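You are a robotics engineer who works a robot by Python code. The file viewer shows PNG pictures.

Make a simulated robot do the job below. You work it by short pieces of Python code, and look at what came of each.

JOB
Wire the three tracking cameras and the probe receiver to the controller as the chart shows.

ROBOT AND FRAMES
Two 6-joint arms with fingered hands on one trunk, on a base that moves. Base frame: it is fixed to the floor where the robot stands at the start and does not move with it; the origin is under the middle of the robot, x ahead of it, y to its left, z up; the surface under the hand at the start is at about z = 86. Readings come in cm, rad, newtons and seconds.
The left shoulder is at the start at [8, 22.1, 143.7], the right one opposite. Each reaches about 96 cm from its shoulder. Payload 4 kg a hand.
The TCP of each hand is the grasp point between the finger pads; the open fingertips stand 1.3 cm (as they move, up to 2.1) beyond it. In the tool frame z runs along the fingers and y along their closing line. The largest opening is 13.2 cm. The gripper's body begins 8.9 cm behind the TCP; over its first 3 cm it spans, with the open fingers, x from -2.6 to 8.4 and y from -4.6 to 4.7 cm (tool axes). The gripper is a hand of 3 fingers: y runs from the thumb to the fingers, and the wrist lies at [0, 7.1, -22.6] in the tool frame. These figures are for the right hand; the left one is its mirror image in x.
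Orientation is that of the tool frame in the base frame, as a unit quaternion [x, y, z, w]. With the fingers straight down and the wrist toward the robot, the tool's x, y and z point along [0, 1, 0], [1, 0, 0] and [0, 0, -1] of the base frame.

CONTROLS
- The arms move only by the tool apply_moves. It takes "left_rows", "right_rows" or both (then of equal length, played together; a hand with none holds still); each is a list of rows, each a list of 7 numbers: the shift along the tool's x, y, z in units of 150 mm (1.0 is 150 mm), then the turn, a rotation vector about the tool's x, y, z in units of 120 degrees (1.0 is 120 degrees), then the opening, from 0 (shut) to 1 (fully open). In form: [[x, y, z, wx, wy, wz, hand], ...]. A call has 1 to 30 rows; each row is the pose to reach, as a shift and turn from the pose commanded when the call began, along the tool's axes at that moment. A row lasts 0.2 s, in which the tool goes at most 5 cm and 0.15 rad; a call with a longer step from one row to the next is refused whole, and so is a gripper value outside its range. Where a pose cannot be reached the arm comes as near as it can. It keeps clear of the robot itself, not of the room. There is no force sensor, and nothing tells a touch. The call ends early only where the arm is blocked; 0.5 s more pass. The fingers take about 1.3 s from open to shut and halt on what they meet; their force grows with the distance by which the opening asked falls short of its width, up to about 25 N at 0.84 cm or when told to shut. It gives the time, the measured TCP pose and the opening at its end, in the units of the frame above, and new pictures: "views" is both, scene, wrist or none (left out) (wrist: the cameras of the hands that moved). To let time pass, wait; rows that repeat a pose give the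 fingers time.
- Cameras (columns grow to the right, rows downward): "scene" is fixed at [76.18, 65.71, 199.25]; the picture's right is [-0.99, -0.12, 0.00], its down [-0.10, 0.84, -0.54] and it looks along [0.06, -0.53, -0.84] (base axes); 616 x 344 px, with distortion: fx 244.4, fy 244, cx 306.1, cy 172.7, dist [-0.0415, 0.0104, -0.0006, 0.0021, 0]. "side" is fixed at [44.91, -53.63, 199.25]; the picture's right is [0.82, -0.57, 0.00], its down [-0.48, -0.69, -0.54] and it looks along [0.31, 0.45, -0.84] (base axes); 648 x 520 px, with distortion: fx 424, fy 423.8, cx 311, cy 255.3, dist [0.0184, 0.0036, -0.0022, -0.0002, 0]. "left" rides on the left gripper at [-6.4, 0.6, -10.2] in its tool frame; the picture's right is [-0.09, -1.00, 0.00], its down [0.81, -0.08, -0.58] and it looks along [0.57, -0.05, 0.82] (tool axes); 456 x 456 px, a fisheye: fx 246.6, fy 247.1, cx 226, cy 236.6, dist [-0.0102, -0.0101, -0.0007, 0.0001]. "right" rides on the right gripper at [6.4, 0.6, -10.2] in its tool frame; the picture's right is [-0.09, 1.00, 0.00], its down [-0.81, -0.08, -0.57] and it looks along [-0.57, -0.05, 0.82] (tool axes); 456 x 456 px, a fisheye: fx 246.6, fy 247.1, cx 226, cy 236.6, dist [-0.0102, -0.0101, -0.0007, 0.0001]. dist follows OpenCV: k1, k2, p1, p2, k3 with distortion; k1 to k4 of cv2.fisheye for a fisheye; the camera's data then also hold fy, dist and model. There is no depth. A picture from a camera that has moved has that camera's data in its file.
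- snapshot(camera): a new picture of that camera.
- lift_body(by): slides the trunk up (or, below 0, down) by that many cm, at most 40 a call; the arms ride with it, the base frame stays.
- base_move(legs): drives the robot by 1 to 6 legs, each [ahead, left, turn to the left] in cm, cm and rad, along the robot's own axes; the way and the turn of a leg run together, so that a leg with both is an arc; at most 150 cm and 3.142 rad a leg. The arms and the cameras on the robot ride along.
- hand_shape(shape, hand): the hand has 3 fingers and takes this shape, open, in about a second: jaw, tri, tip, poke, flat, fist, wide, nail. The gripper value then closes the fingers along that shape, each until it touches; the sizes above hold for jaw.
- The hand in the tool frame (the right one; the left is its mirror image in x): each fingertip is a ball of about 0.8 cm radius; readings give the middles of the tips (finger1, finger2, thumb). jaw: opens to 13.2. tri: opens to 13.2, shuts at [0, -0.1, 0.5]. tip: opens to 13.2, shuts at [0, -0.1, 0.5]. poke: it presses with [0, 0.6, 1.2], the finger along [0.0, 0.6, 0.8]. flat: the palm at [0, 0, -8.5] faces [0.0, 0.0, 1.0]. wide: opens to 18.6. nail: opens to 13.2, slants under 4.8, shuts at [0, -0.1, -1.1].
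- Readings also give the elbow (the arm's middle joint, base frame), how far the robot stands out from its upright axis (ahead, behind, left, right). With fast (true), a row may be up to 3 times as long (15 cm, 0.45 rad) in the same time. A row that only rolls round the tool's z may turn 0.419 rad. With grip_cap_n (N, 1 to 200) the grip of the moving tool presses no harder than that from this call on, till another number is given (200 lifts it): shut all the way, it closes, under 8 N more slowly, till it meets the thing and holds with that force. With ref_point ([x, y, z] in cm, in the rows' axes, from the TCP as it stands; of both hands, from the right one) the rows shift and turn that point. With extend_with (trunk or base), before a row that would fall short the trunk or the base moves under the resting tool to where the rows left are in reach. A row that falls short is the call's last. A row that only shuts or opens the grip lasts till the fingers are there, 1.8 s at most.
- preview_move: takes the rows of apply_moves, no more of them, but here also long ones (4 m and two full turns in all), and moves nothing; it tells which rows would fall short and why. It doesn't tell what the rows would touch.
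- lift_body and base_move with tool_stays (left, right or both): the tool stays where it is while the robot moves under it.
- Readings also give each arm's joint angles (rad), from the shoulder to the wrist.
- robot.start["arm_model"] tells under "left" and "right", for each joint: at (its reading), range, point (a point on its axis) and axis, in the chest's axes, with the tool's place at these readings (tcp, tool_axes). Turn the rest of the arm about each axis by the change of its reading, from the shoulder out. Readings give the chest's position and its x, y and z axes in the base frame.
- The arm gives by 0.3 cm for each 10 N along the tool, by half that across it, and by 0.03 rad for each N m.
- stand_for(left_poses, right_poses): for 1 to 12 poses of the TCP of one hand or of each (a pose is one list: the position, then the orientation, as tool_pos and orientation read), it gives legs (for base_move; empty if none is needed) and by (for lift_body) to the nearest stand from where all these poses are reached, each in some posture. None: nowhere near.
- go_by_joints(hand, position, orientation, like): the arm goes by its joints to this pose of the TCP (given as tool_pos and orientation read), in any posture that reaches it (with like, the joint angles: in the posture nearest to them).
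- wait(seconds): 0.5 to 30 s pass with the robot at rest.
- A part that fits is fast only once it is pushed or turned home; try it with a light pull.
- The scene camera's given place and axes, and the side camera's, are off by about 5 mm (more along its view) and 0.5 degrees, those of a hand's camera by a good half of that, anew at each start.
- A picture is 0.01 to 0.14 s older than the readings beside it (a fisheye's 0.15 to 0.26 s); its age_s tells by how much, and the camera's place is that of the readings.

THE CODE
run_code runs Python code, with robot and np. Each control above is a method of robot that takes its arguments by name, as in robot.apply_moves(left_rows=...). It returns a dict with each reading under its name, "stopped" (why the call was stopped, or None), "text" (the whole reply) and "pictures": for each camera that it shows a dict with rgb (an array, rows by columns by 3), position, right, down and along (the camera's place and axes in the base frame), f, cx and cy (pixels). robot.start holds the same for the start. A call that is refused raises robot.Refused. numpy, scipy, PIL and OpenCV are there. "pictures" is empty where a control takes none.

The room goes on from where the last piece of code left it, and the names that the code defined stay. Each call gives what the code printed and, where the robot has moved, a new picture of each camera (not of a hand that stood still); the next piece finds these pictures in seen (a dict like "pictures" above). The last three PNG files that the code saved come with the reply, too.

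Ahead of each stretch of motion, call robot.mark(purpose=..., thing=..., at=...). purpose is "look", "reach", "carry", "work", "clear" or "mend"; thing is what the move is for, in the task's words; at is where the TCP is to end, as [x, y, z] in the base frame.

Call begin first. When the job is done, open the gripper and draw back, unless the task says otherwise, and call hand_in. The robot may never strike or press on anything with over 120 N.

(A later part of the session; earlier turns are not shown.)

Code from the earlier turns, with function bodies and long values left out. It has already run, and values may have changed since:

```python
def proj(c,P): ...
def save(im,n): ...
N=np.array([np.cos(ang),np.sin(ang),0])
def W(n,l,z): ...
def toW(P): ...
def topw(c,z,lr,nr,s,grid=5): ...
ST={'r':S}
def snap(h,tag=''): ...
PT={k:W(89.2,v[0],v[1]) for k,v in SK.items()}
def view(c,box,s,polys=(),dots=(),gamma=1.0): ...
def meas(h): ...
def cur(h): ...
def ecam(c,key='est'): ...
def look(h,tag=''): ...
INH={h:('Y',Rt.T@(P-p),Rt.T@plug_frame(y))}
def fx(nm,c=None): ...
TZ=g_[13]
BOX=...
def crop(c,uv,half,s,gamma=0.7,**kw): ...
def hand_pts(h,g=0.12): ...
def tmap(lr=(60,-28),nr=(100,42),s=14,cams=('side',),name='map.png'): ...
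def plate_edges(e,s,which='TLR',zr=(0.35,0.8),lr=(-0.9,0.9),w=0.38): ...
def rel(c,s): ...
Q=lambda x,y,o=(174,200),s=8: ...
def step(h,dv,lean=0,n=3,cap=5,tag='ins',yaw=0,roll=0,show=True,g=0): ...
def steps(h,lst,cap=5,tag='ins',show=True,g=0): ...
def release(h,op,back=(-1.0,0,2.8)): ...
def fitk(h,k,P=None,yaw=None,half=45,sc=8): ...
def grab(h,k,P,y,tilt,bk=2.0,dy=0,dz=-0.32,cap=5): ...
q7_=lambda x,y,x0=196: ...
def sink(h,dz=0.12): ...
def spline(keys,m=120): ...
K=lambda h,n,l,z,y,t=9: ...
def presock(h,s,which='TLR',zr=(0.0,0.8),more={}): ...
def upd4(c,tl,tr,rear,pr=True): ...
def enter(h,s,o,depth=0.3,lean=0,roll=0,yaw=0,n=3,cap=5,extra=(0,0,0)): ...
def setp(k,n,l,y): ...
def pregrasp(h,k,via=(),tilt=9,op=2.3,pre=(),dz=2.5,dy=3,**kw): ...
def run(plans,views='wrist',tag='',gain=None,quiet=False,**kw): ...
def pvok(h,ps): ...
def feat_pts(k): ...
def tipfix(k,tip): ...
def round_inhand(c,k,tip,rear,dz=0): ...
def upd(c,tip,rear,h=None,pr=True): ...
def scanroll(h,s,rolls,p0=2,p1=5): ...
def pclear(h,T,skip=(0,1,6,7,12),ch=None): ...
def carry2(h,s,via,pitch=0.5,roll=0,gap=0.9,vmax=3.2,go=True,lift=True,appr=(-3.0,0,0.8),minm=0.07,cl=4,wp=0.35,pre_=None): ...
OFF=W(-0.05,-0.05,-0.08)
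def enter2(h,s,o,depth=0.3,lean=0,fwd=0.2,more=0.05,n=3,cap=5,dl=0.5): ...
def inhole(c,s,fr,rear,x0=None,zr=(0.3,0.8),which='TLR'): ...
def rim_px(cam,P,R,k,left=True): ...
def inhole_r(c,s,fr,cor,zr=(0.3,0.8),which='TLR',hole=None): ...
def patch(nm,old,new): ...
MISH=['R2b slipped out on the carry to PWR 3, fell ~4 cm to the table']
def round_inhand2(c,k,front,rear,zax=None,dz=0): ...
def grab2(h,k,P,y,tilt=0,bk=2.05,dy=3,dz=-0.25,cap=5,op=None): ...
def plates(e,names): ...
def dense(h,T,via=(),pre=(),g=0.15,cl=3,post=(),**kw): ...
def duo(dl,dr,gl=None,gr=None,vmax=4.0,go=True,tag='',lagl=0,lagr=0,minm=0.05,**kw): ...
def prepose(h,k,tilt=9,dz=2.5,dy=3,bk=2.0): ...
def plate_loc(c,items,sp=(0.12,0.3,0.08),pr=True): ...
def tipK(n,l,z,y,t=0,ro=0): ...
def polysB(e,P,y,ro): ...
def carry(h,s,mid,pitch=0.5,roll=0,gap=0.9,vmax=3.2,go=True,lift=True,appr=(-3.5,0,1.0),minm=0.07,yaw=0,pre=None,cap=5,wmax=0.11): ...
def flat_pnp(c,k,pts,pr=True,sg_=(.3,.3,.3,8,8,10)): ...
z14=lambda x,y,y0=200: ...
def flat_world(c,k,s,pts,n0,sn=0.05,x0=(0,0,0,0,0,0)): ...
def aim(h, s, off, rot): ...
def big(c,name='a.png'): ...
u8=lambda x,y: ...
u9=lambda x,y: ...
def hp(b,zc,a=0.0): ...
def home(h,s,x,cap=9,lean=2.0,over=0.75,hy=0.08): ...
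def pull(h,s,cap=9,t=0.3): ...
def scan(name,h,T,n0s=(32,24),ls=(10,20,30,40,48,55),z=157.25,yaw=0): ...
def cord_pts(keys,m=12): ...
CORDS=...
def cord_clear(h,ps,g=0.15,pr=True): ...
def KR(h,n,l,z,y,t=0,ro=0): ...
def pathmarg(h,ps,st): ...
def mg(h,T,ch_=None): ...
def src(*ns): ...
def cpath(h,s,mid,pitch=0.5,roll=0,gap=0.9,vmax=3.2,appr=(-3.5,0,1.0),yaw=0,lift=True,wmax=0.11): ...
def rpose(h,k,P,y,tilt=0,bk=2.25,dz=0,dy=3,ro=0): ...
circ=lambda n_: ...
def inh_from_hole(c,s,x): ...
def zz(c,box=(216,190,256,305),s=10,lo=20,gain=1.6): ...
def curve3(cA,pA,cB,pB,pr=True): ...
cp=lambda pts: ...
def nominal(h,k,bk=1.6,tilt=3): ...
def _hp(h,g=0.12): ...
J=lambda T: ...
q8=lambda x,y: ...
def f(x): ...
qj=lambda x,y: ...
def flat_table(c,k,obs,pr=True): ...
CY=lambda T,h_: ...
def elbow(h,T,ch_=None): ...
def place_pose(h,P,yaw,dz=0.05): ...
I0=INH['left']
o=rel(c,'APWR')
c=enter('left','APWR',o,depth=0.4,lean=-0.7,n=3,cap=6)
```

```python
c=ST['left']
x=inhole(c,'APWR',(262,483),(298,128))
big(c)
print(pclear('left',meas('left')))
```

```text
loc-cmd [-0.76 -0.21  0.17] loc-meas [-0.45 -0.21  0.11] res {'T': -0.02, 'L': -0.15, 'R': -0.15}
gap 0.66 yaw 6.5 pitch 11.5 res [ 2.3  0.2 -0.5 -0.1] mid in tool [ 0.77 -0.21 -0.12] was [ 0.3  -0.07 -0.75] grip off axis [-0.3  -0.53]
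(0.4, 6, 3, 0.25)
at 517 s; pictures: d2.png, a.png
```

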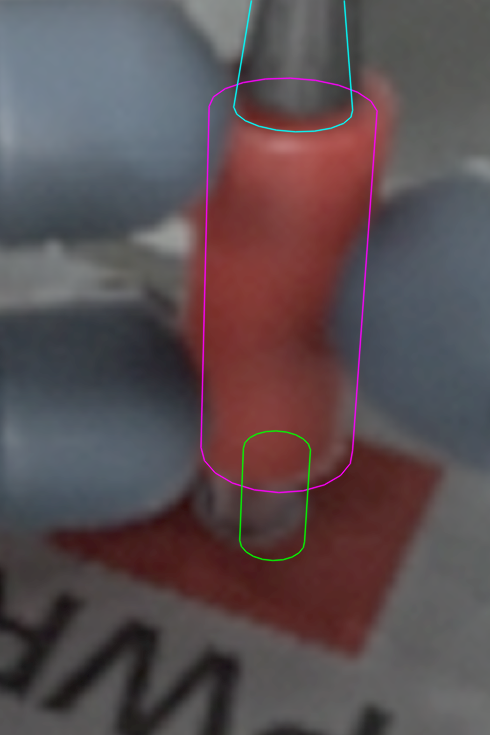

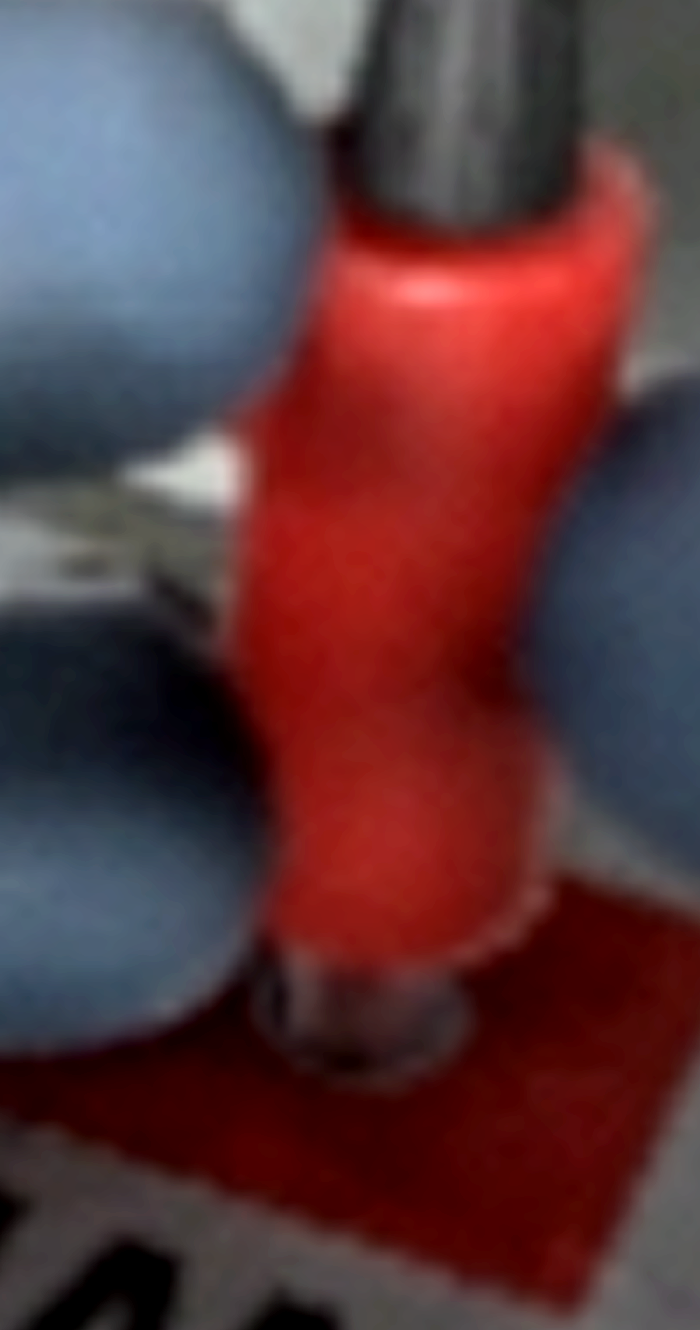

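```python
x=inhole(c,'APWR',(262,483),(298,128),which='TL')
print(rel(c,'APWR'))
```

```text
loc-cmd [-0.42 -0.11 -0.06] loc-meas [-0.11 -0.11 -0.12] res {'T': 0.0, 'L': 0.0}
gap 0.64 yaw 2.0 pitch 7.7 res [ 0.  0. -0. -0.] mid in tool [ 0.46 -0.1  -0.51] was [ 0.3  -0.07 -0.75] grip off axis [-0.09 -0.35]
tip-socket [0.05 0.   0.07] yaw 0.2 pitch 3.1 roll -23.0 lean 4.7
[0.05154256 0.00430578 0.07025277]
at 517 s; pictures: d2.png
```

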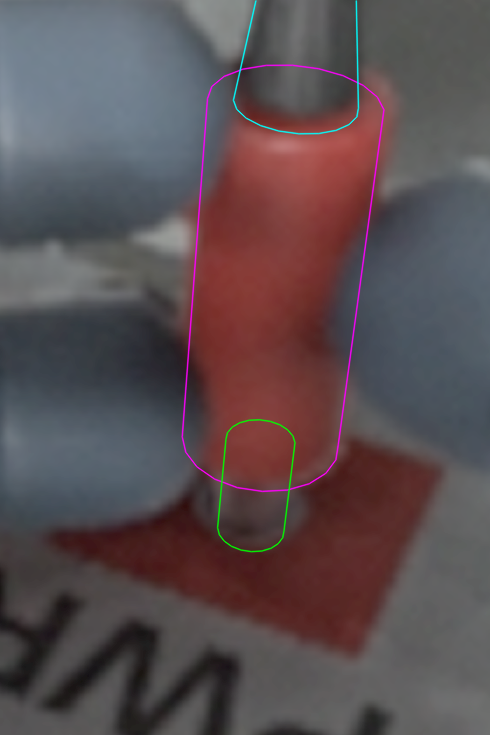

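```python
robot.mark(purpose='work',thing='red power plug into A PWR',at=(cur('left')[0]+W(0.15,0.06,0.25)).tolist())
c=steps('left',[((-0.2,0.04,0.2),0.3,2),((0.35,0.02,0.05),0.7,3)],cap=6)
```

```text
clear (0.1, 1, 5, 0.27)
left W [ 87.23  67.44 102.35] err [-0.23 -0.   -0.1 ] [-0.2  0.2  0. ] open 0.68 [[-1.22, 1.21, -1.15], [1.24, 0.98, -1.09], [-0.01, -1.21, -1.24]] t 517.9
at 518 s; pictures: scene, side, d1.png
```

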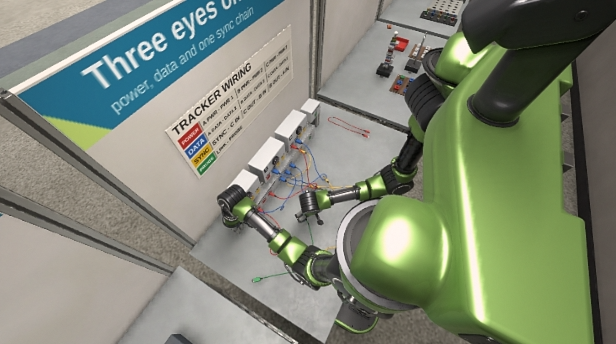

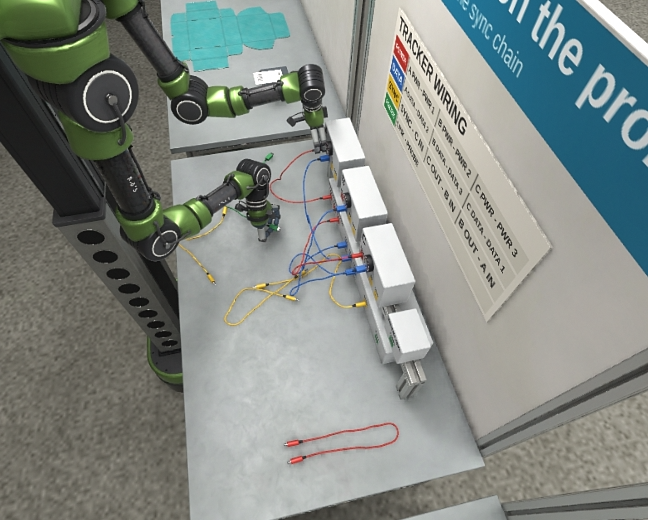

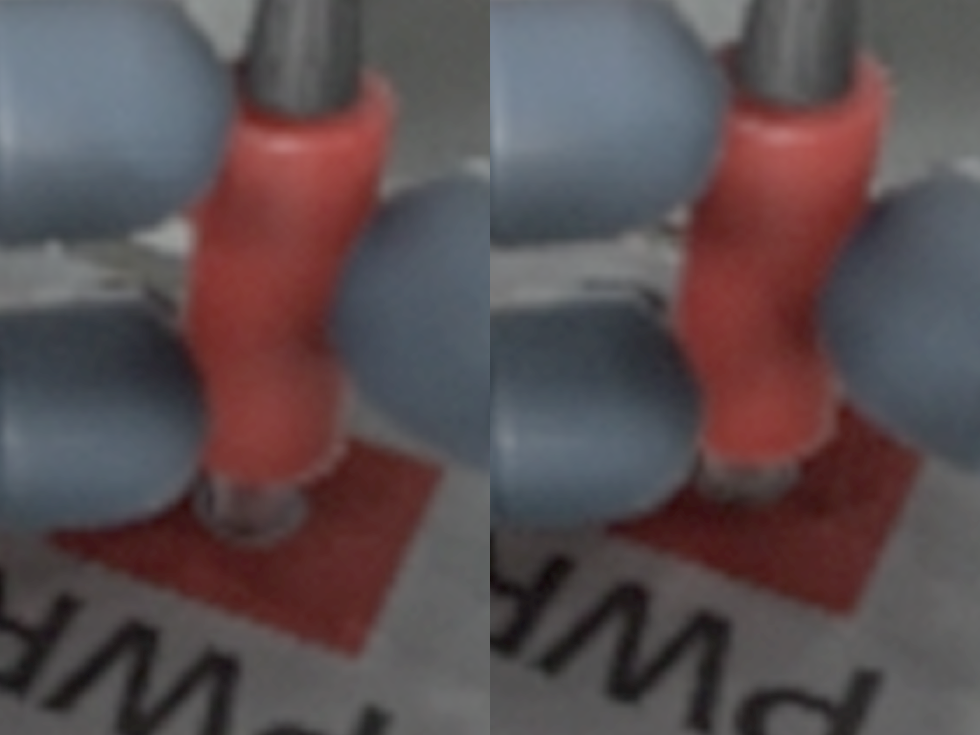

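```python
c=ST['left']
x=inhole(c,'APWR',(268,463),(303,120),which='TL')
print(rel(c,'APWR'))
big(c)
```

```text
loc-cmd [-0.32 -0.12 -0.2 ] loc-meas [-0.09 -0.12 -0.1 ] res {'T': 0.0, 'L': 0.0}
gap 0.54 yaw -0.1 pitch 4.1 res [-0.7 -0.1  0.1  0. ] mid in tool [ 0.29 -0.11 -0.54] was [ 0.3  -0.07 -0.75] grip off axis [ 0.   -0.18]
tip-socket [0.31 0.06 0.21] yaw 0.3 pitch 3.8 roll -23.2 lean 5.4
[0.3105351  0.06451796 0.2075924 ]
at 518 s; pictures: d2.png, a.png
```

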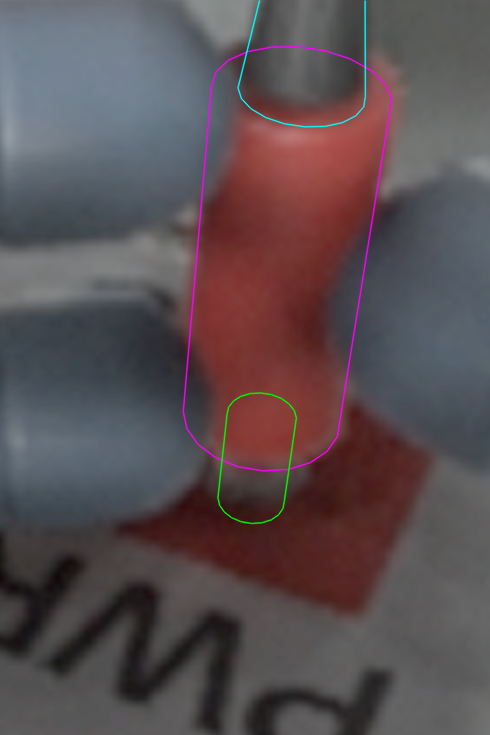

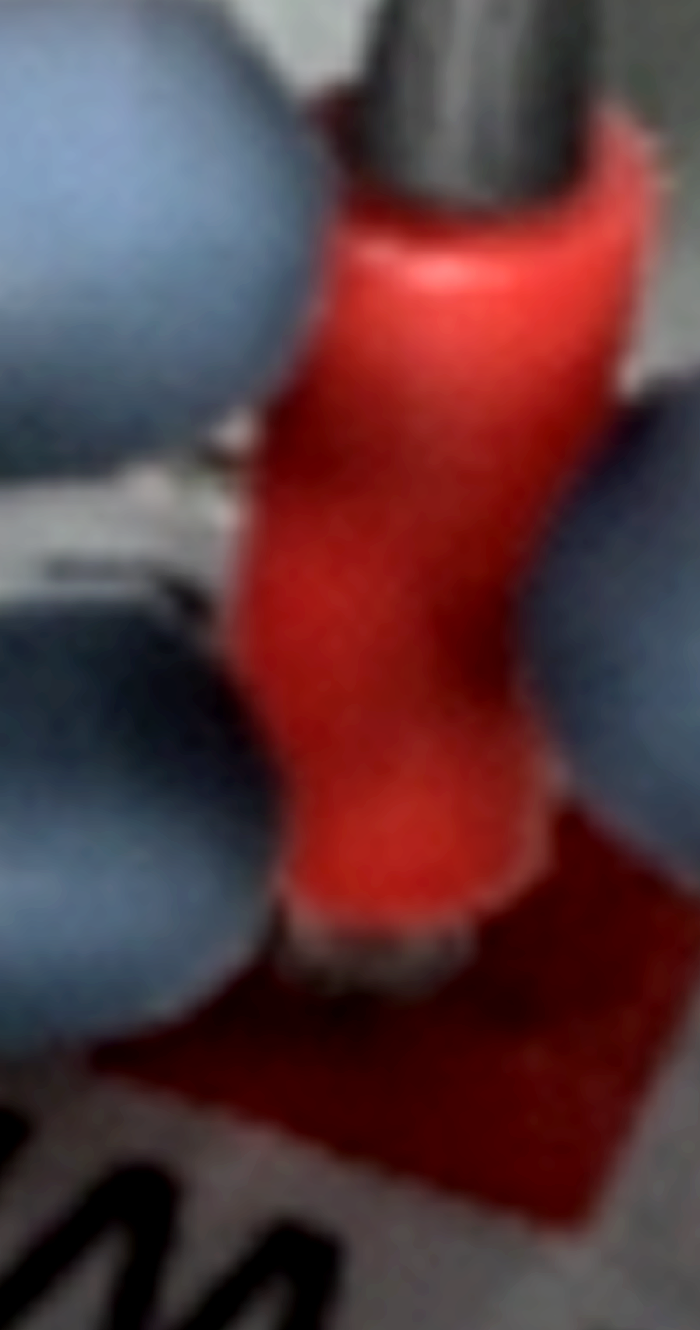

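```python
c=ST['left']; p,R=c['loc']
for tip in ST['r']['left_fingertips']:
    print(tip,toW(p+R@np.array(tip)).round(2))
print('socket',toW(PT['APWR']).round(2),'OFF',toW(OFF).round(2))
print([ (i,np.round(b,2).tolist()) for i,b in enumerate(BOX)])
P_,r_=hand_pts('left',0.03); Pw=toW(P_@R.T+p); print(np.c_[Pw,r_,Pw[:,0]+r_].round(2))
e=ecam(c,'loc')
tip=p+R@np.array(ST['r']['left_fingertips'][1])
th=np.linspace(0,2*np.pi,40); v=tip-e['position']; v/=np.linalg.norm(v); a=np.cross(v,N); a/=np.linalg.norm(a); b=np.cross(v,a)
circ=tip+0.8*(np.cos(th)[:,None]*a+np.sin(th)[:,None]*b)
foot=tip+N*((PT['APWR']-tip)@N)
save(view(c,(150,190,290,330),7,gamma=0.55,polys=[(proj(e,circ),(0,255,0))],dots=[(proj(e,foot),(255,255,0)),(proj(e,tip+0.8*N),(0,255,255))]),'a.png')
```

```text
[-1.22, 1.21, -1.15] [ 85.77  66.67 103.65]
[1.24, 0.98, -1.09] [ 88.23  66.85 103.76]
[-0.01, -1.21, -1.24] [ 87.07  68.93 102.91]
socket [ 89.27  67.64 102.87] OFF [-0.05 -0.05 -0.08]
[(0, [[89.2, 102.0], [-0.1, 62.3], [86.0, 94.4]]), (1, [[89.2, 98.0], [10.6, 70.2], [100.8, 111.4]]), (2, [[89.2, 98.0], [-4.8, 5.2], [100.8, 108.0]]), (3, [[91.5, 95.5], [-8.0, 72.0], [86.0, 101.0]]), (4, [[87.6, 90.0], [17.3, 21.5], [106.5, 110.8]]), (5, [[87.6, 90.0], [38.3, 42.5], [106.5, 110.8]]), (6, [[87.6, 90.0], [59.3, 63.5], [106.5, 110.8]]), (7, [[108, 120], [-100, 200], [0, 250]]), (8, [[36.3, 110.0], [-160.0, 220.0], [80.0, 86.14]])]
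[[ 88.19  66.77 103.75   0.8   88.99]
 [ 88.04  65.3  105.18   0.85  88.89]
 [ 87.86  65.05 106.91   0.95  88.81]
 [ 87.67  64.88 108.71   1.05  88.72]
 [ 87.55  66.41 109.91   1.05  88.6 ]
 [ 87.42  67.97 111.19   1.4   88.82]
 [ 85.81  66.78 103.5    0.8   86.61]
 [ 85.65  65.31 104.93   0.85  86.5 ]
 [ 85.47  65.06 106.66   0.95  86.42]
 [ 85.28  64.89 108.46   1.05  86.33]
 [ 85.16  66.42 109.66   1.05  86.21]
 [ 85.04  67.98 110.94   1.4   86.44]
 [ 87.08  68.77 102.93   0.87  87.95]
 [ 87.03  70.86 103.45   0.85  87.88]
 [ 87.01  72.74 103.73   1.    88.01]
 [ 86.99  74.57 104.03   1.1   88.09]
 [ 86.75  74.01 106.33   1.05  87.8 ]
 [ 86.51  73.45 108.62   1.4   87.91]
 [ 86.22  73.87 111.37   2.8   89.02]
 [ 86.01  69.46 113.25   2.8   88.81]
 [ 79.74  71.06 111.69   2.1   81.84]
 [ 82.58  71.24 112.45   2.1   84.68]
 [ 85.76  72.58 115.7    3.5   89.26]
 [ 85.38  71.56 119.38   3.6   88.98]
 [ 89.48  72.59 113.34   0.9   90.38]
 [ 89.39  72.99 114.26   0.9   90.29]
 [ 89.37  70.39 114.28   0.9   90.27]
 [ 89.28  70.78 115.2    0.9   90.18]
 [ 84.71  69.7  125.69   5.8   90.51]]
at 518 s; pictures: a.png
```

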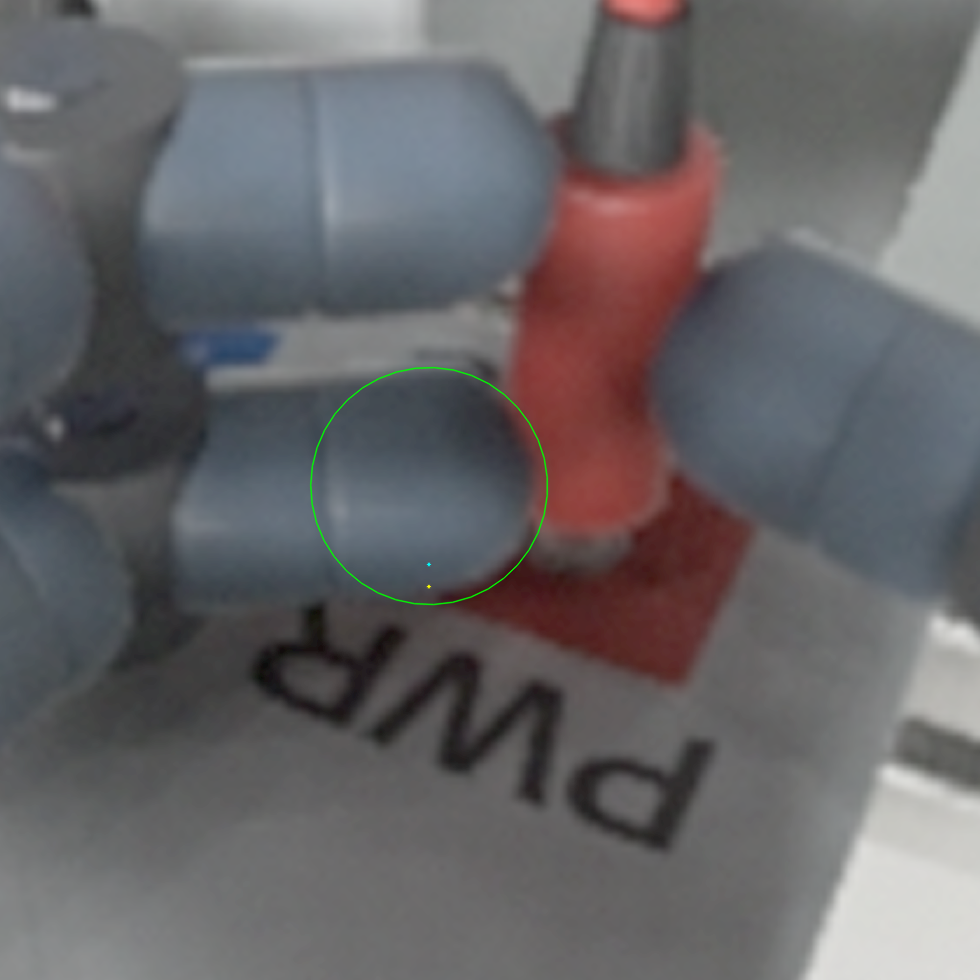

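```python
robot.mark(purpose='work',thing='red power plug into A PWR',at=(cur('left')[0]+W(0.15,0.0,-0.06)).tolist())
c=steps('left',[((-0.2,0.0,-0.06),0.3,2),((0.35,-0.02,0.0),0.5,3)],cap=6)
```

```text
clear (0.0, 1, 2, 0.28)
left W [ 87.21  67.43 102.34] err [-0.41  0.01 -0.05] [-0.   0.3 -0.1] open 0.63 [[-1.25, 1.13, -1.18], [1.24, 0.98, -1.09], [-0.01, -1.21, -1.24]] t 519.0
at 519 s; pictures: scene, side, d1.png
```

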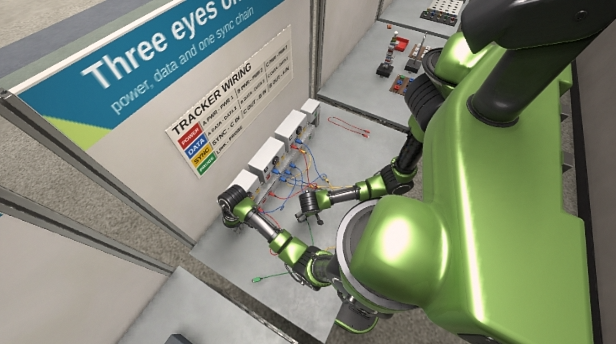

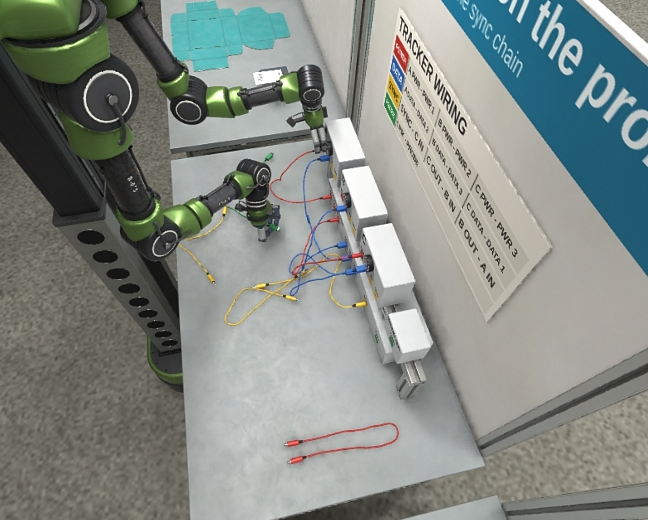

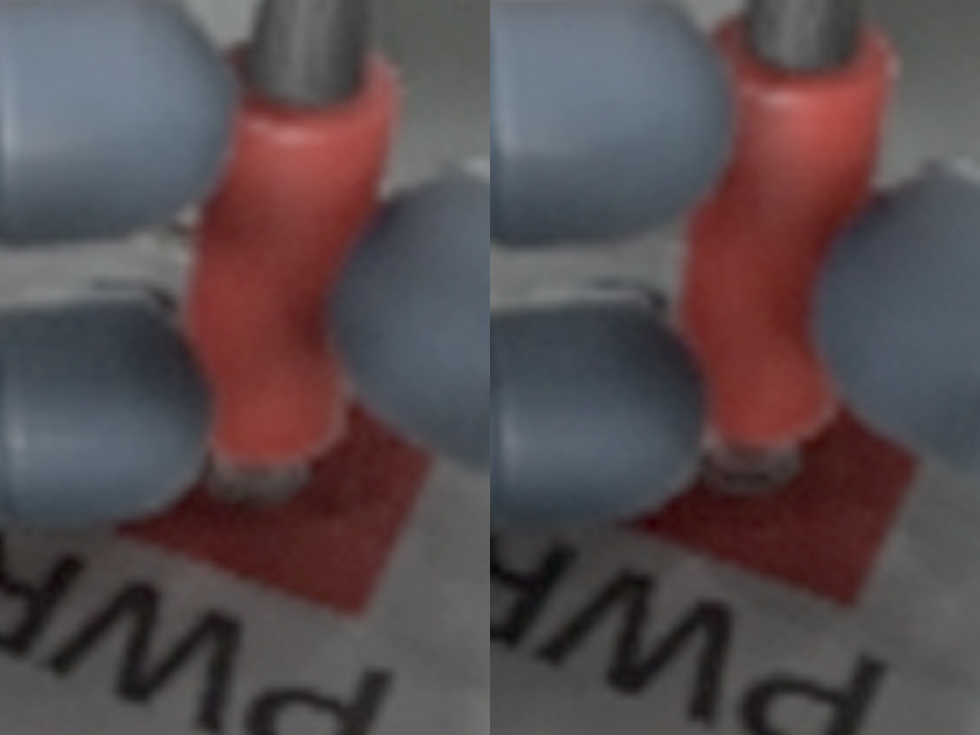

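```python
c=ST['left']
x=inhole(c,'APWR',(270,447),(305,88),which='TL')
big(c)
c2=snap('left'); c2['est']=c['est']; c2['meas']=c['meas']
sd=snap('side'); sc=snap('scene')
save(np.hstack([crop(fx('side',sd),proj(fx('side',sd),PT['APWR']-2*N),22,16),crop(fx('scene',sc),proj(fx('scene',sc),PT['APWR']-2*N),22,16)]),'b.png')
```

```text
loc-cmd [-0.41 -0.09 -0.1 ] loc-meas [-0.   -0.09 -0.05] res {'T': -0.0, 'L': 0.0}
gap 0.48 yaw 1.6 pitch 9.4 res [-0.5 -0.1  0.1  0. ] mid in tool [ 0.28 -0.13 -0.32] was [ 0.3  -0.07 -0.75] grip off axis [-0.07 -0.41]
crop origin 297 127 scale 16
crop origin 222 194 scale 16
at 519 s; pictures: d2.png, a.png, b.png
```

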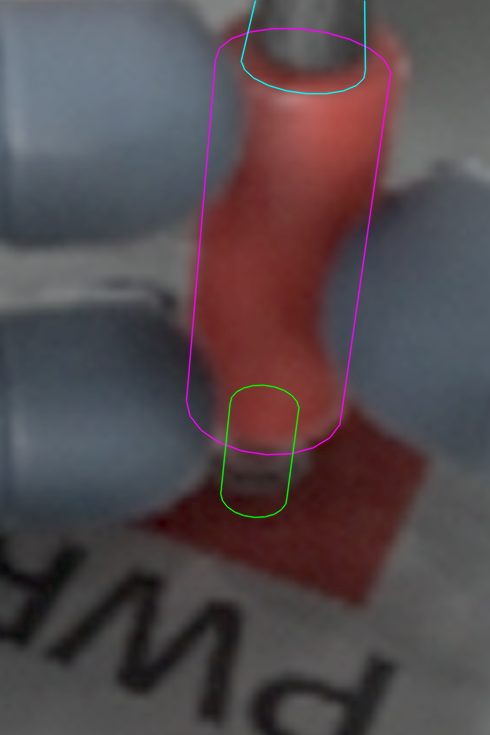

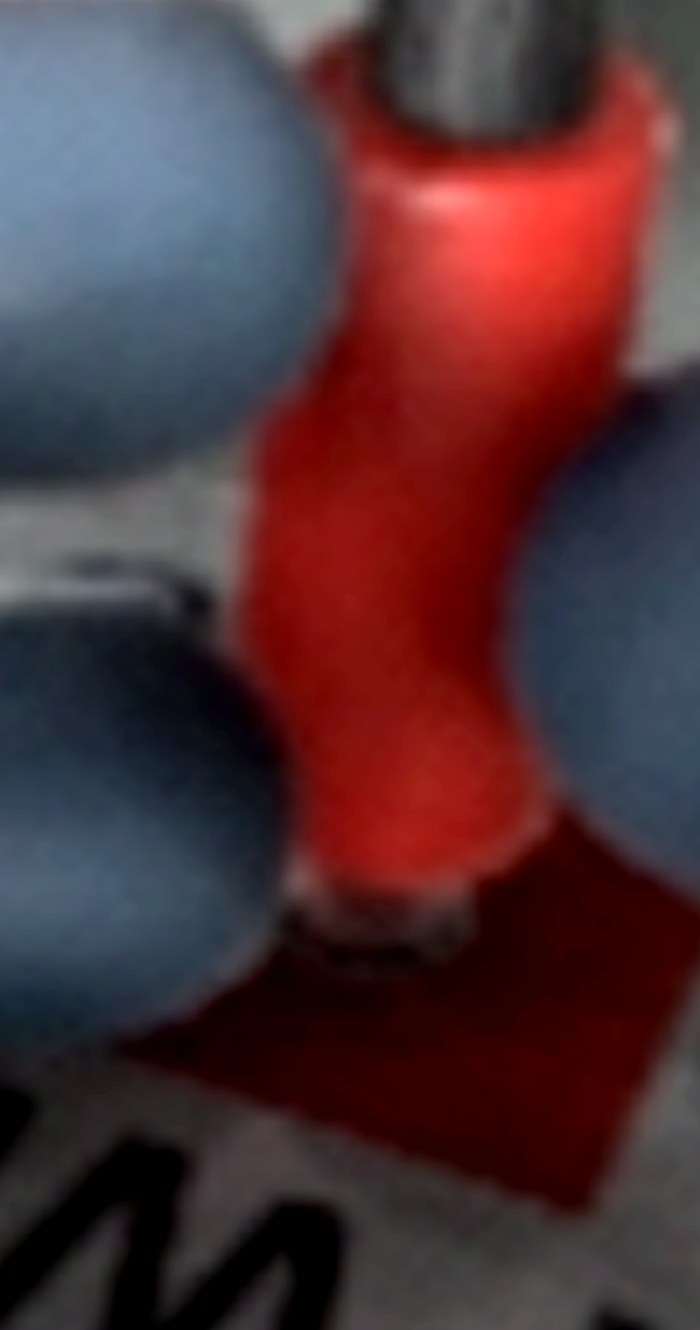

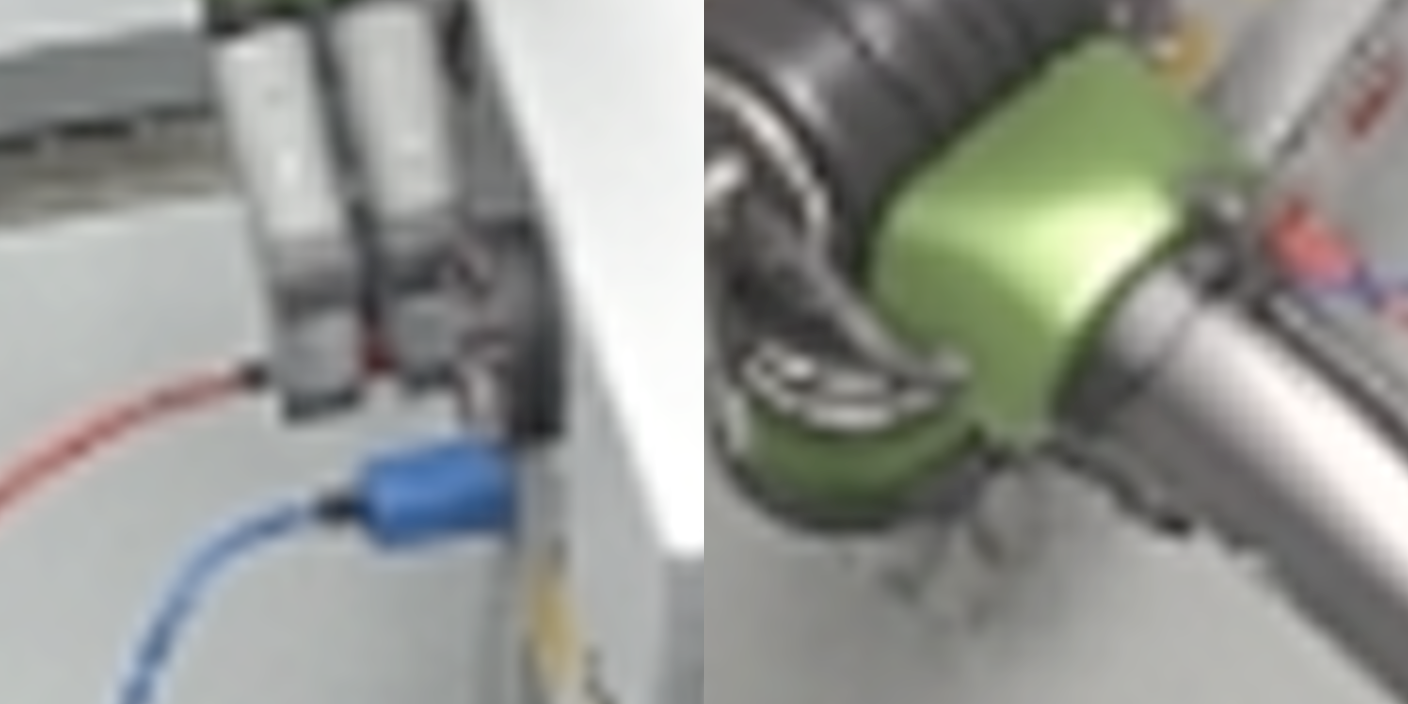

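```python
robot.mark(purpose='work',thing='red power plug into A PWR',at=(cur('left')[0]+W(-0.35,0.06,0.42)).tolist())
c=steps('left',[((-0.33,0.02,0.05),-0.3,2),((-0.02,0.04,0.37),-0.9,3)],cap=6)
```

```text
clear (0.3, 1, 2, 0.25)
left W [ 87.31  67.42 102.69] err [ 0.05 -0.07 -0.11] [ 0.1 -0.2  0. ] open 0.3 [[-1.26, 0.79, -1.17], [1.24, 0.68, -1.25], [-0.01, -0.8, -1.4]] t 520.7
at 521 s; pictures: scene, left, side, d1.png
```

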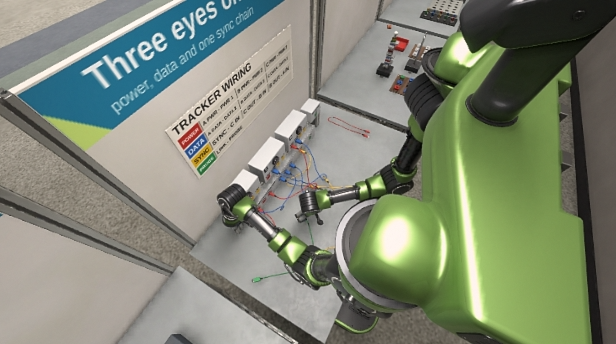

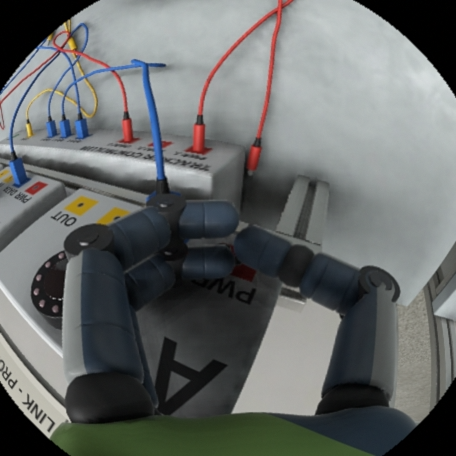

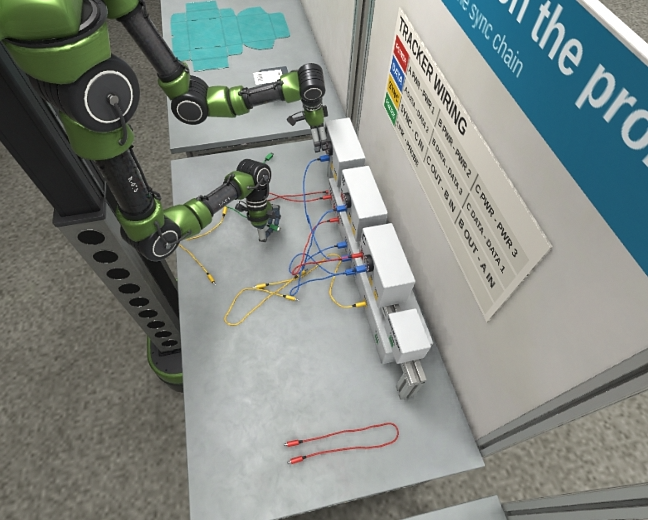

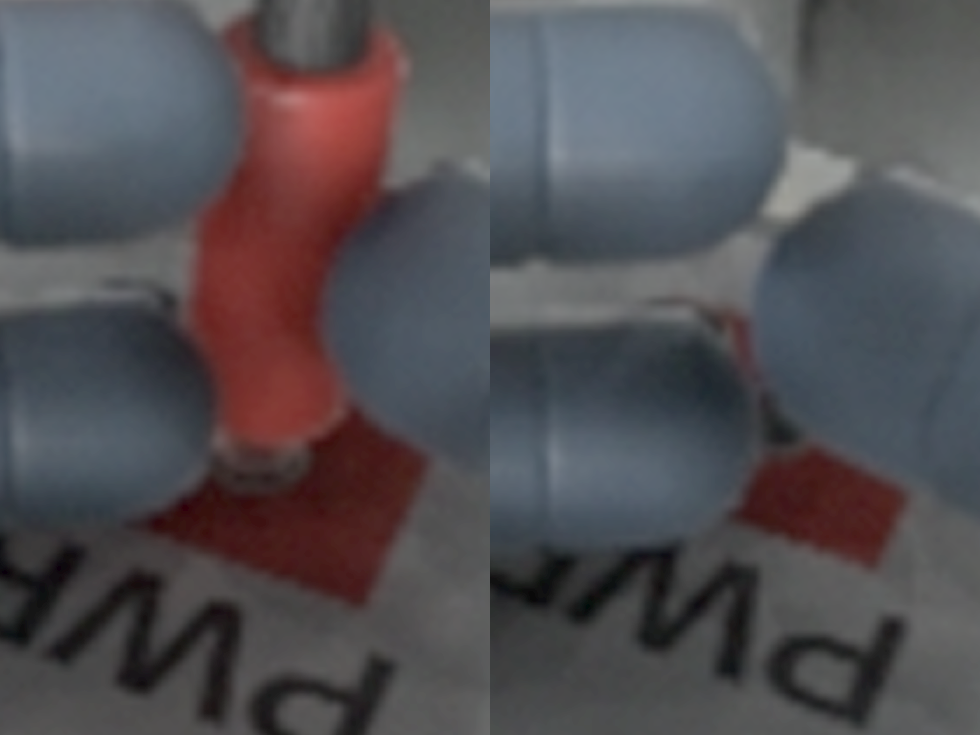

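```python
MISH.append('red R1a jammed at the mouth of A PWR, slipped out of the fingers and fell ~16 cm onto the table')
import linecache,re
ks=sorted([k for k in linecache.cache if re.match(r'code\d+$',k)],key=lambda s:int(s[4:]))
print(len(ks))
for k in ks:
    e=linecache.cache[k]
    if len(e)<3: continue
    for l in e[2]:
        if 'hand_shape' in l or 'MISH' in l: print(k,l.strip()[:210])
tmap((92,50),(100,42),14,('side','scene'))
```

```text
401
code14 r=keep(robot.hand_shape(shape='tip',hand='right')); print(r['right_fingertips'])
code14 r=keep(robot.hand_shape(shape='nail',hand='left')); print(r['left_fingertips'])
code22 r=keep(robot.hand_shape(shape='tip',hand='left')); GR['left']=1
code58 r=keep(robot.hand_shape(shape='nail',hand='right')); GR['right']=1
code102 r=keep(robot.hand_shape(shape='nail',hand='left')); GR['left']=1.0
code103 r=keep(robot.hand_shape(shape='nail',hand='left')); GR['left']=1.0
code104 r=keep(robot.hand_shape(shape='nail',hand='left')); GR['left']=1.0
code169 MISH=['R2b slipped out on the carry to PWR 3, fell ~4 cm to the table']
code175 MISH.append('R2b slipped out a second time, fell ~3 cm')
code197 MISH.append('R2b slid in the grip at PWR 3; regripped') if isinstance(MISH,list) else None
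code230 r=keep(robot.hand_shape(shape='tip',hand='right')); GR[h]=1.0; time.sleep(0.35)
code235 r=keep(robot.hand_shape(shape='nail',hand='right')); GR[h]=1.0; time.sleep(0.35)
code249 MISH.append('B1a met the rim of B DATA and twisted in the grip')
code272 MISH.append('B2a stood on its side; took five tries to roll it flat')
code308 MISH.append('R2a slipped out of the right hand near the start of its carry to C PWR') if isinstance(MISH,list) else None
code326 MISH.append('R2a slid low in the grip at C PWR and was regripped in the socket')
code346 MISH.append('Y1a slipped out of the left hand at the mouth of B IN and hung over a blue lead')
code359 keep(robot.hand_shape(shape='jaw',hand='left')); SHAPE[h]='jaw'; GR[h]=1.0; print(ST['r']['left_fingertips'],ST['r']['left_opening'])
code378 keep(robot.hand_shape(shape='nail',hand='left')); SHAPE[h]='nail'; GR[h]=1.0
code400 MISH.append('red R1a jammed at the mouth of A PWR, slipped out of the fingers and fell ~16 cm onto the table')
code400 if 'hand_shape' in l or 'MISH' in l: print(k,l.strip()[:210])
at 521 s; pictures: map.png
```

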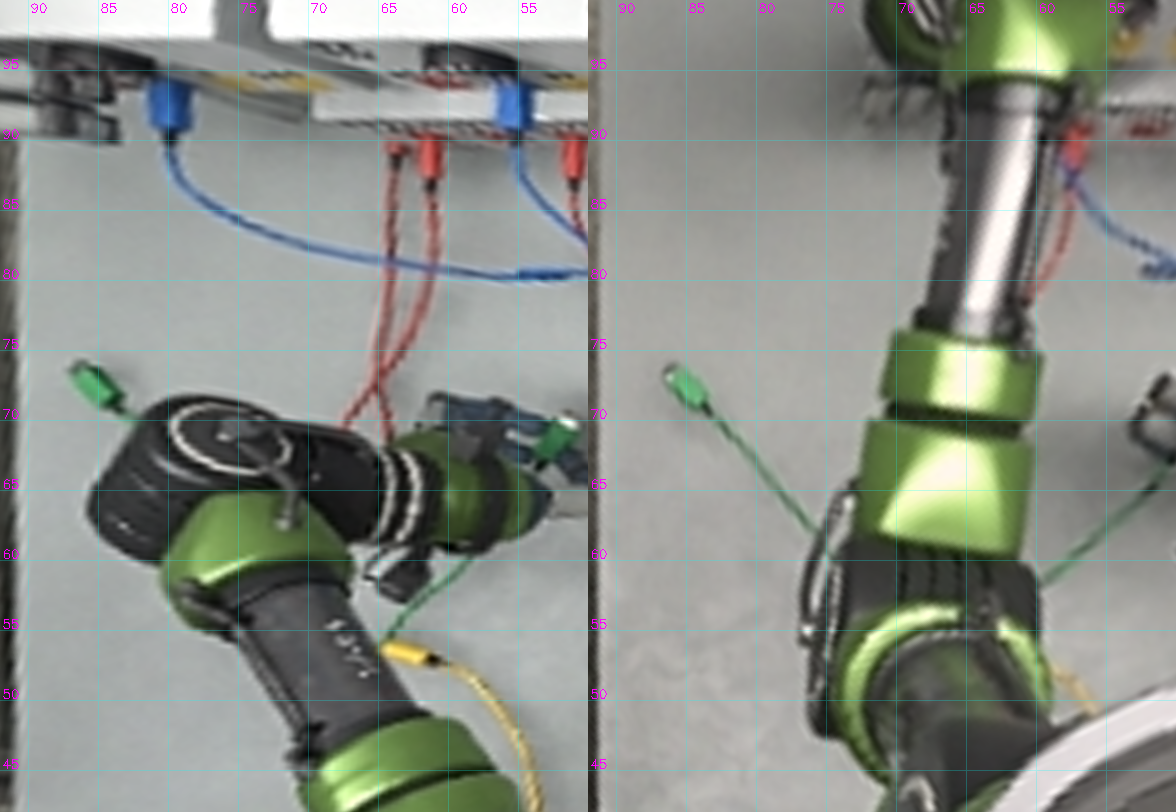

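```python
c=look('left'); c['meas']=meas('left')
e=ecam(c,'est')
save(np.hstack([topw(e,TZ+0.3,(80,52),(96,54),18),topw(fx('side',snap('side')),TZ+0.3,(80,52),(96,54),18)]),'map.png')
save(view(c,(170,0,370,200),5,gamma=0.8),'a.png')
print({k:toW(v[::max(1,len(v)//8)]).round(0).tolist() for k,v in CORDS.items() if k=='B3'})
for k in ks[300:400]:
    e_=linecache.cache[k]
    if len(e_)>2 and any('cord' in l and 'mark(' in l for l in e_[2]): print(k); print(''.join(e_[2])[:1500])
```

```text
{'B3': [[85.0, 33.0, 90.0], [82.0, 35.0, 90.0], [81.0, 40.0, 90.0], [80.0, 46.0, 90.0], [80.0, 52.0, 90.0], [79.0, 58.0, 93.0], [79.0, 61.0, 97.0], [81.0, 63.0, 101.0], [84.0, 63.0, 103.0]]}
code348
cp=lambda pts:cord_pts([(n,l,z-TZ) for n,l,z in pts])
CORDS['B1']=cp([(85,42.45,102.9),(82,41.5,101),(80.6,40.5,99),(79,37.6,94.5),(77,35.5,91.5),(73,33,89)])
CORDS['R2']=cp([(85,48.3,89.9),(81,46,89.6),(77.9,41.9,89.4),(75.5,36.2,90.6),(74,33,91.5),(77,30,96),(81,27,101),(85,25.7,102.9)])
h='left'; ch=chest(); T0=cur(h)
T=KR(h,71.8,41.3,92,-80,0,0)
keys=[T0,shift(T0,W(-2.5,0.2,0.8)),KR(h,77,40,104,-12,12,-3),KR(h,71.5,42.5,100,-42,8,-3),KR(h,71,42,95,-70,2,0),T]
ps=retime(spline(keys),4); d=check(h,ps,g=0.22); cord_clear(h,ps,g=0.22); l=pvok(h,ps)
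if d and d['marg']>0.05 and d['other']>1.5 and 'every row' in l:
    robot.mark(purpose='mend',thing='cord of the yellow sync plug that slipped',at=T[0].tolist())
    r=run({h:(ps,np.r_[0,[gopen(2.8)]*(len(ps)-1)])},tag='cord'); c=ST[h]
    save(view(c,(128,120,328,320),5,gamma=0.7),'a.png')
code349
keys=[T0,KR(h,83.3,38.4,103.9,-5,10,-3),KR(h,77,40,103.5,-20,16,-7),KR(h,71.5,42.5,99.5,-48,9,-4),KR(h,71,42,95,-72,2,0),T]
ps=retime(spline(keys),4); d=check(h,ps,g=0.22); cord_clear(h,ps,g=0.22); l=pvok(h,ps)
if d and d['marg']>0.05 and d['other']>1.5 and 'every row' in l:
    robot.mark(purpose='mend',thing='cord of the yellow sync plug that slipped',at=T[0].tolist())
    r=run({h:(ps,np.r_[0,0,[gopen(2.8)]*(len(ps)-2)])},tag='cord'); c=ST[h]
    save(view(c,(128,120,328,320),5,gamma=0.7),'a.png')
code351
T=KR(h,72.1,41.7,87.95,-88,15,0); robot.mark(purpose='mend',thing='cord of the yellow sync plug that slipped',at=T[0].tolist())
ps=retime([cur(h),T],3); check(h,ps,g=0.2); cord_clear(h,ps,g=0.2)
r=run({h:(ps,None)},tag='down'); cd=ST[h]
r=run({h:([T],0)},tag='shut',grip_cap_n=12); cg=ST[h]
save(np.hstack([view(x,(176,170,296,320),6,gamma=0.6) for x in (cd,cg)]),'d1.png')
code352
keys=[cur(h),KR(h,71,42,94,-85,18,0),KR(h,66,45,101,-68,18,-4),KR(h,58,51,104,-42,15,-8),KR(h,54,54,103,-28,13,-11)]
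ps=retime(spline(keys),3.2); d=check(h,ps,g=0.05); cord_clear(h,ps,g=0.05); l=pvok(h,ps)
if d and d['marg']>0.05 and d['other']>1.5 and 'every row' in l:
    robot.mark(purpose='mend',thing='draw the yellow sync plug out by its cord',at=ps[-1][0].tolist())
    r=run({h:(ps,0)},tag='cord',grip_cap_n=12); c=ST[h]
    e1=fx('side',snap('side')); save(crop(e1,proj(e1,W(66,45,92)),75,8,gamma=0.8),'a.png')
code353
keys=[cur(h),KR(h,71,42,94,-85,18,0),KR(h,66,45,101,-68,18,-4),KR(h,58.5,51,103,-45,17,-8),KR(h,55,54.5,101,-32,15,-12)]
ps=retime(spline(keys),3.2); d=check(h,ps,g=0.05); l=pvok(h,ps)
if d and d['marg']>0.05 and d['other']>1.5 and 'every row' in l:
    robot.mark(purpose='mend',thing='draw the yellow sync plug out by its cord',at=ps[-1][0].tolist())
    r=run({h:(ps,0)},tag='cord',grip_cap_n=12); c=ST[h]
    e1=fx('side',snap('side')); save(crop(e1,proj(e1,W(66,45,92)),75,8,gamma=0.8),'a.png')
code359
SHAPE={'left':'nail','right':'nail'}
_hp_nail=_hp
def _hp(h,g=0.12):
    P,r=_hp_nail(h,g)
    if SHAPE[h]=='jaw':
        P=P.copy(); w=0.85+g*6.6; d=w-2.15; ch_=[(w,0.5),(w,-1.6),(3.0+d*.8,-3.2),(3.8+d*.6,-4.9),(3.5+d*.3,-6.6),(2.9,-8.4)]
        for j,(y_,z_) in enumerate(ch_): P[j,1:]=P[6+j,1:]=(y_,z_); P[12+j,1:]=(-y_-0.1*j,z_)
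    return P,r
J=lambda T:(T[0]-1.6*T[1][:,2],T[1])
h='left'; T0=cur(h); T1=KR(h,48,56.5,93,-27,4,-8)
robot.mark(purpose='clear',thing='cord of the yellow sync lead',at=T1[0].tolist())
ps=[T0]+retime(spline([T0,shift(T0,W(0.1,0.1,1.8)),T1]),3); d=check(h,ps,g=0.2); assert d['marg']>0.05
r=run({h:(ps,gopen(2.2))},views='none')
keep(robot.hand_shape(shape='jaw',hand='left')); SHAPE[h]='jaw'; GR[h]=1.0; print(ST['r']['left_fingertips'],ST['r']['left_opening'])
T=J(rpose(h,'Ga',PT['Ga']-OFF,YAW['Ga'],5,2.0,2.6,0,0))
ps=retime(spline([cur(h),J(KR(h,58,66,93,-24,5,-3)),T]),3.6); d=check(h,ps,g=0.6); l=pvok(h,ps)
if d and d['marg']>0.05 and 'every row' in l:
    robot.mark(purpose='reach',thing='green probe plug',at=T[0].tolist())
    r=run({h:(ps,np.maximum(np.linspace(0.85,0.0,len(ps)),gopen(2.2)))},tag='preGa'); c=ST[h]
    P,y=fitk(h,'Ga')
at 521 s; pictures: map.png, a.png
```

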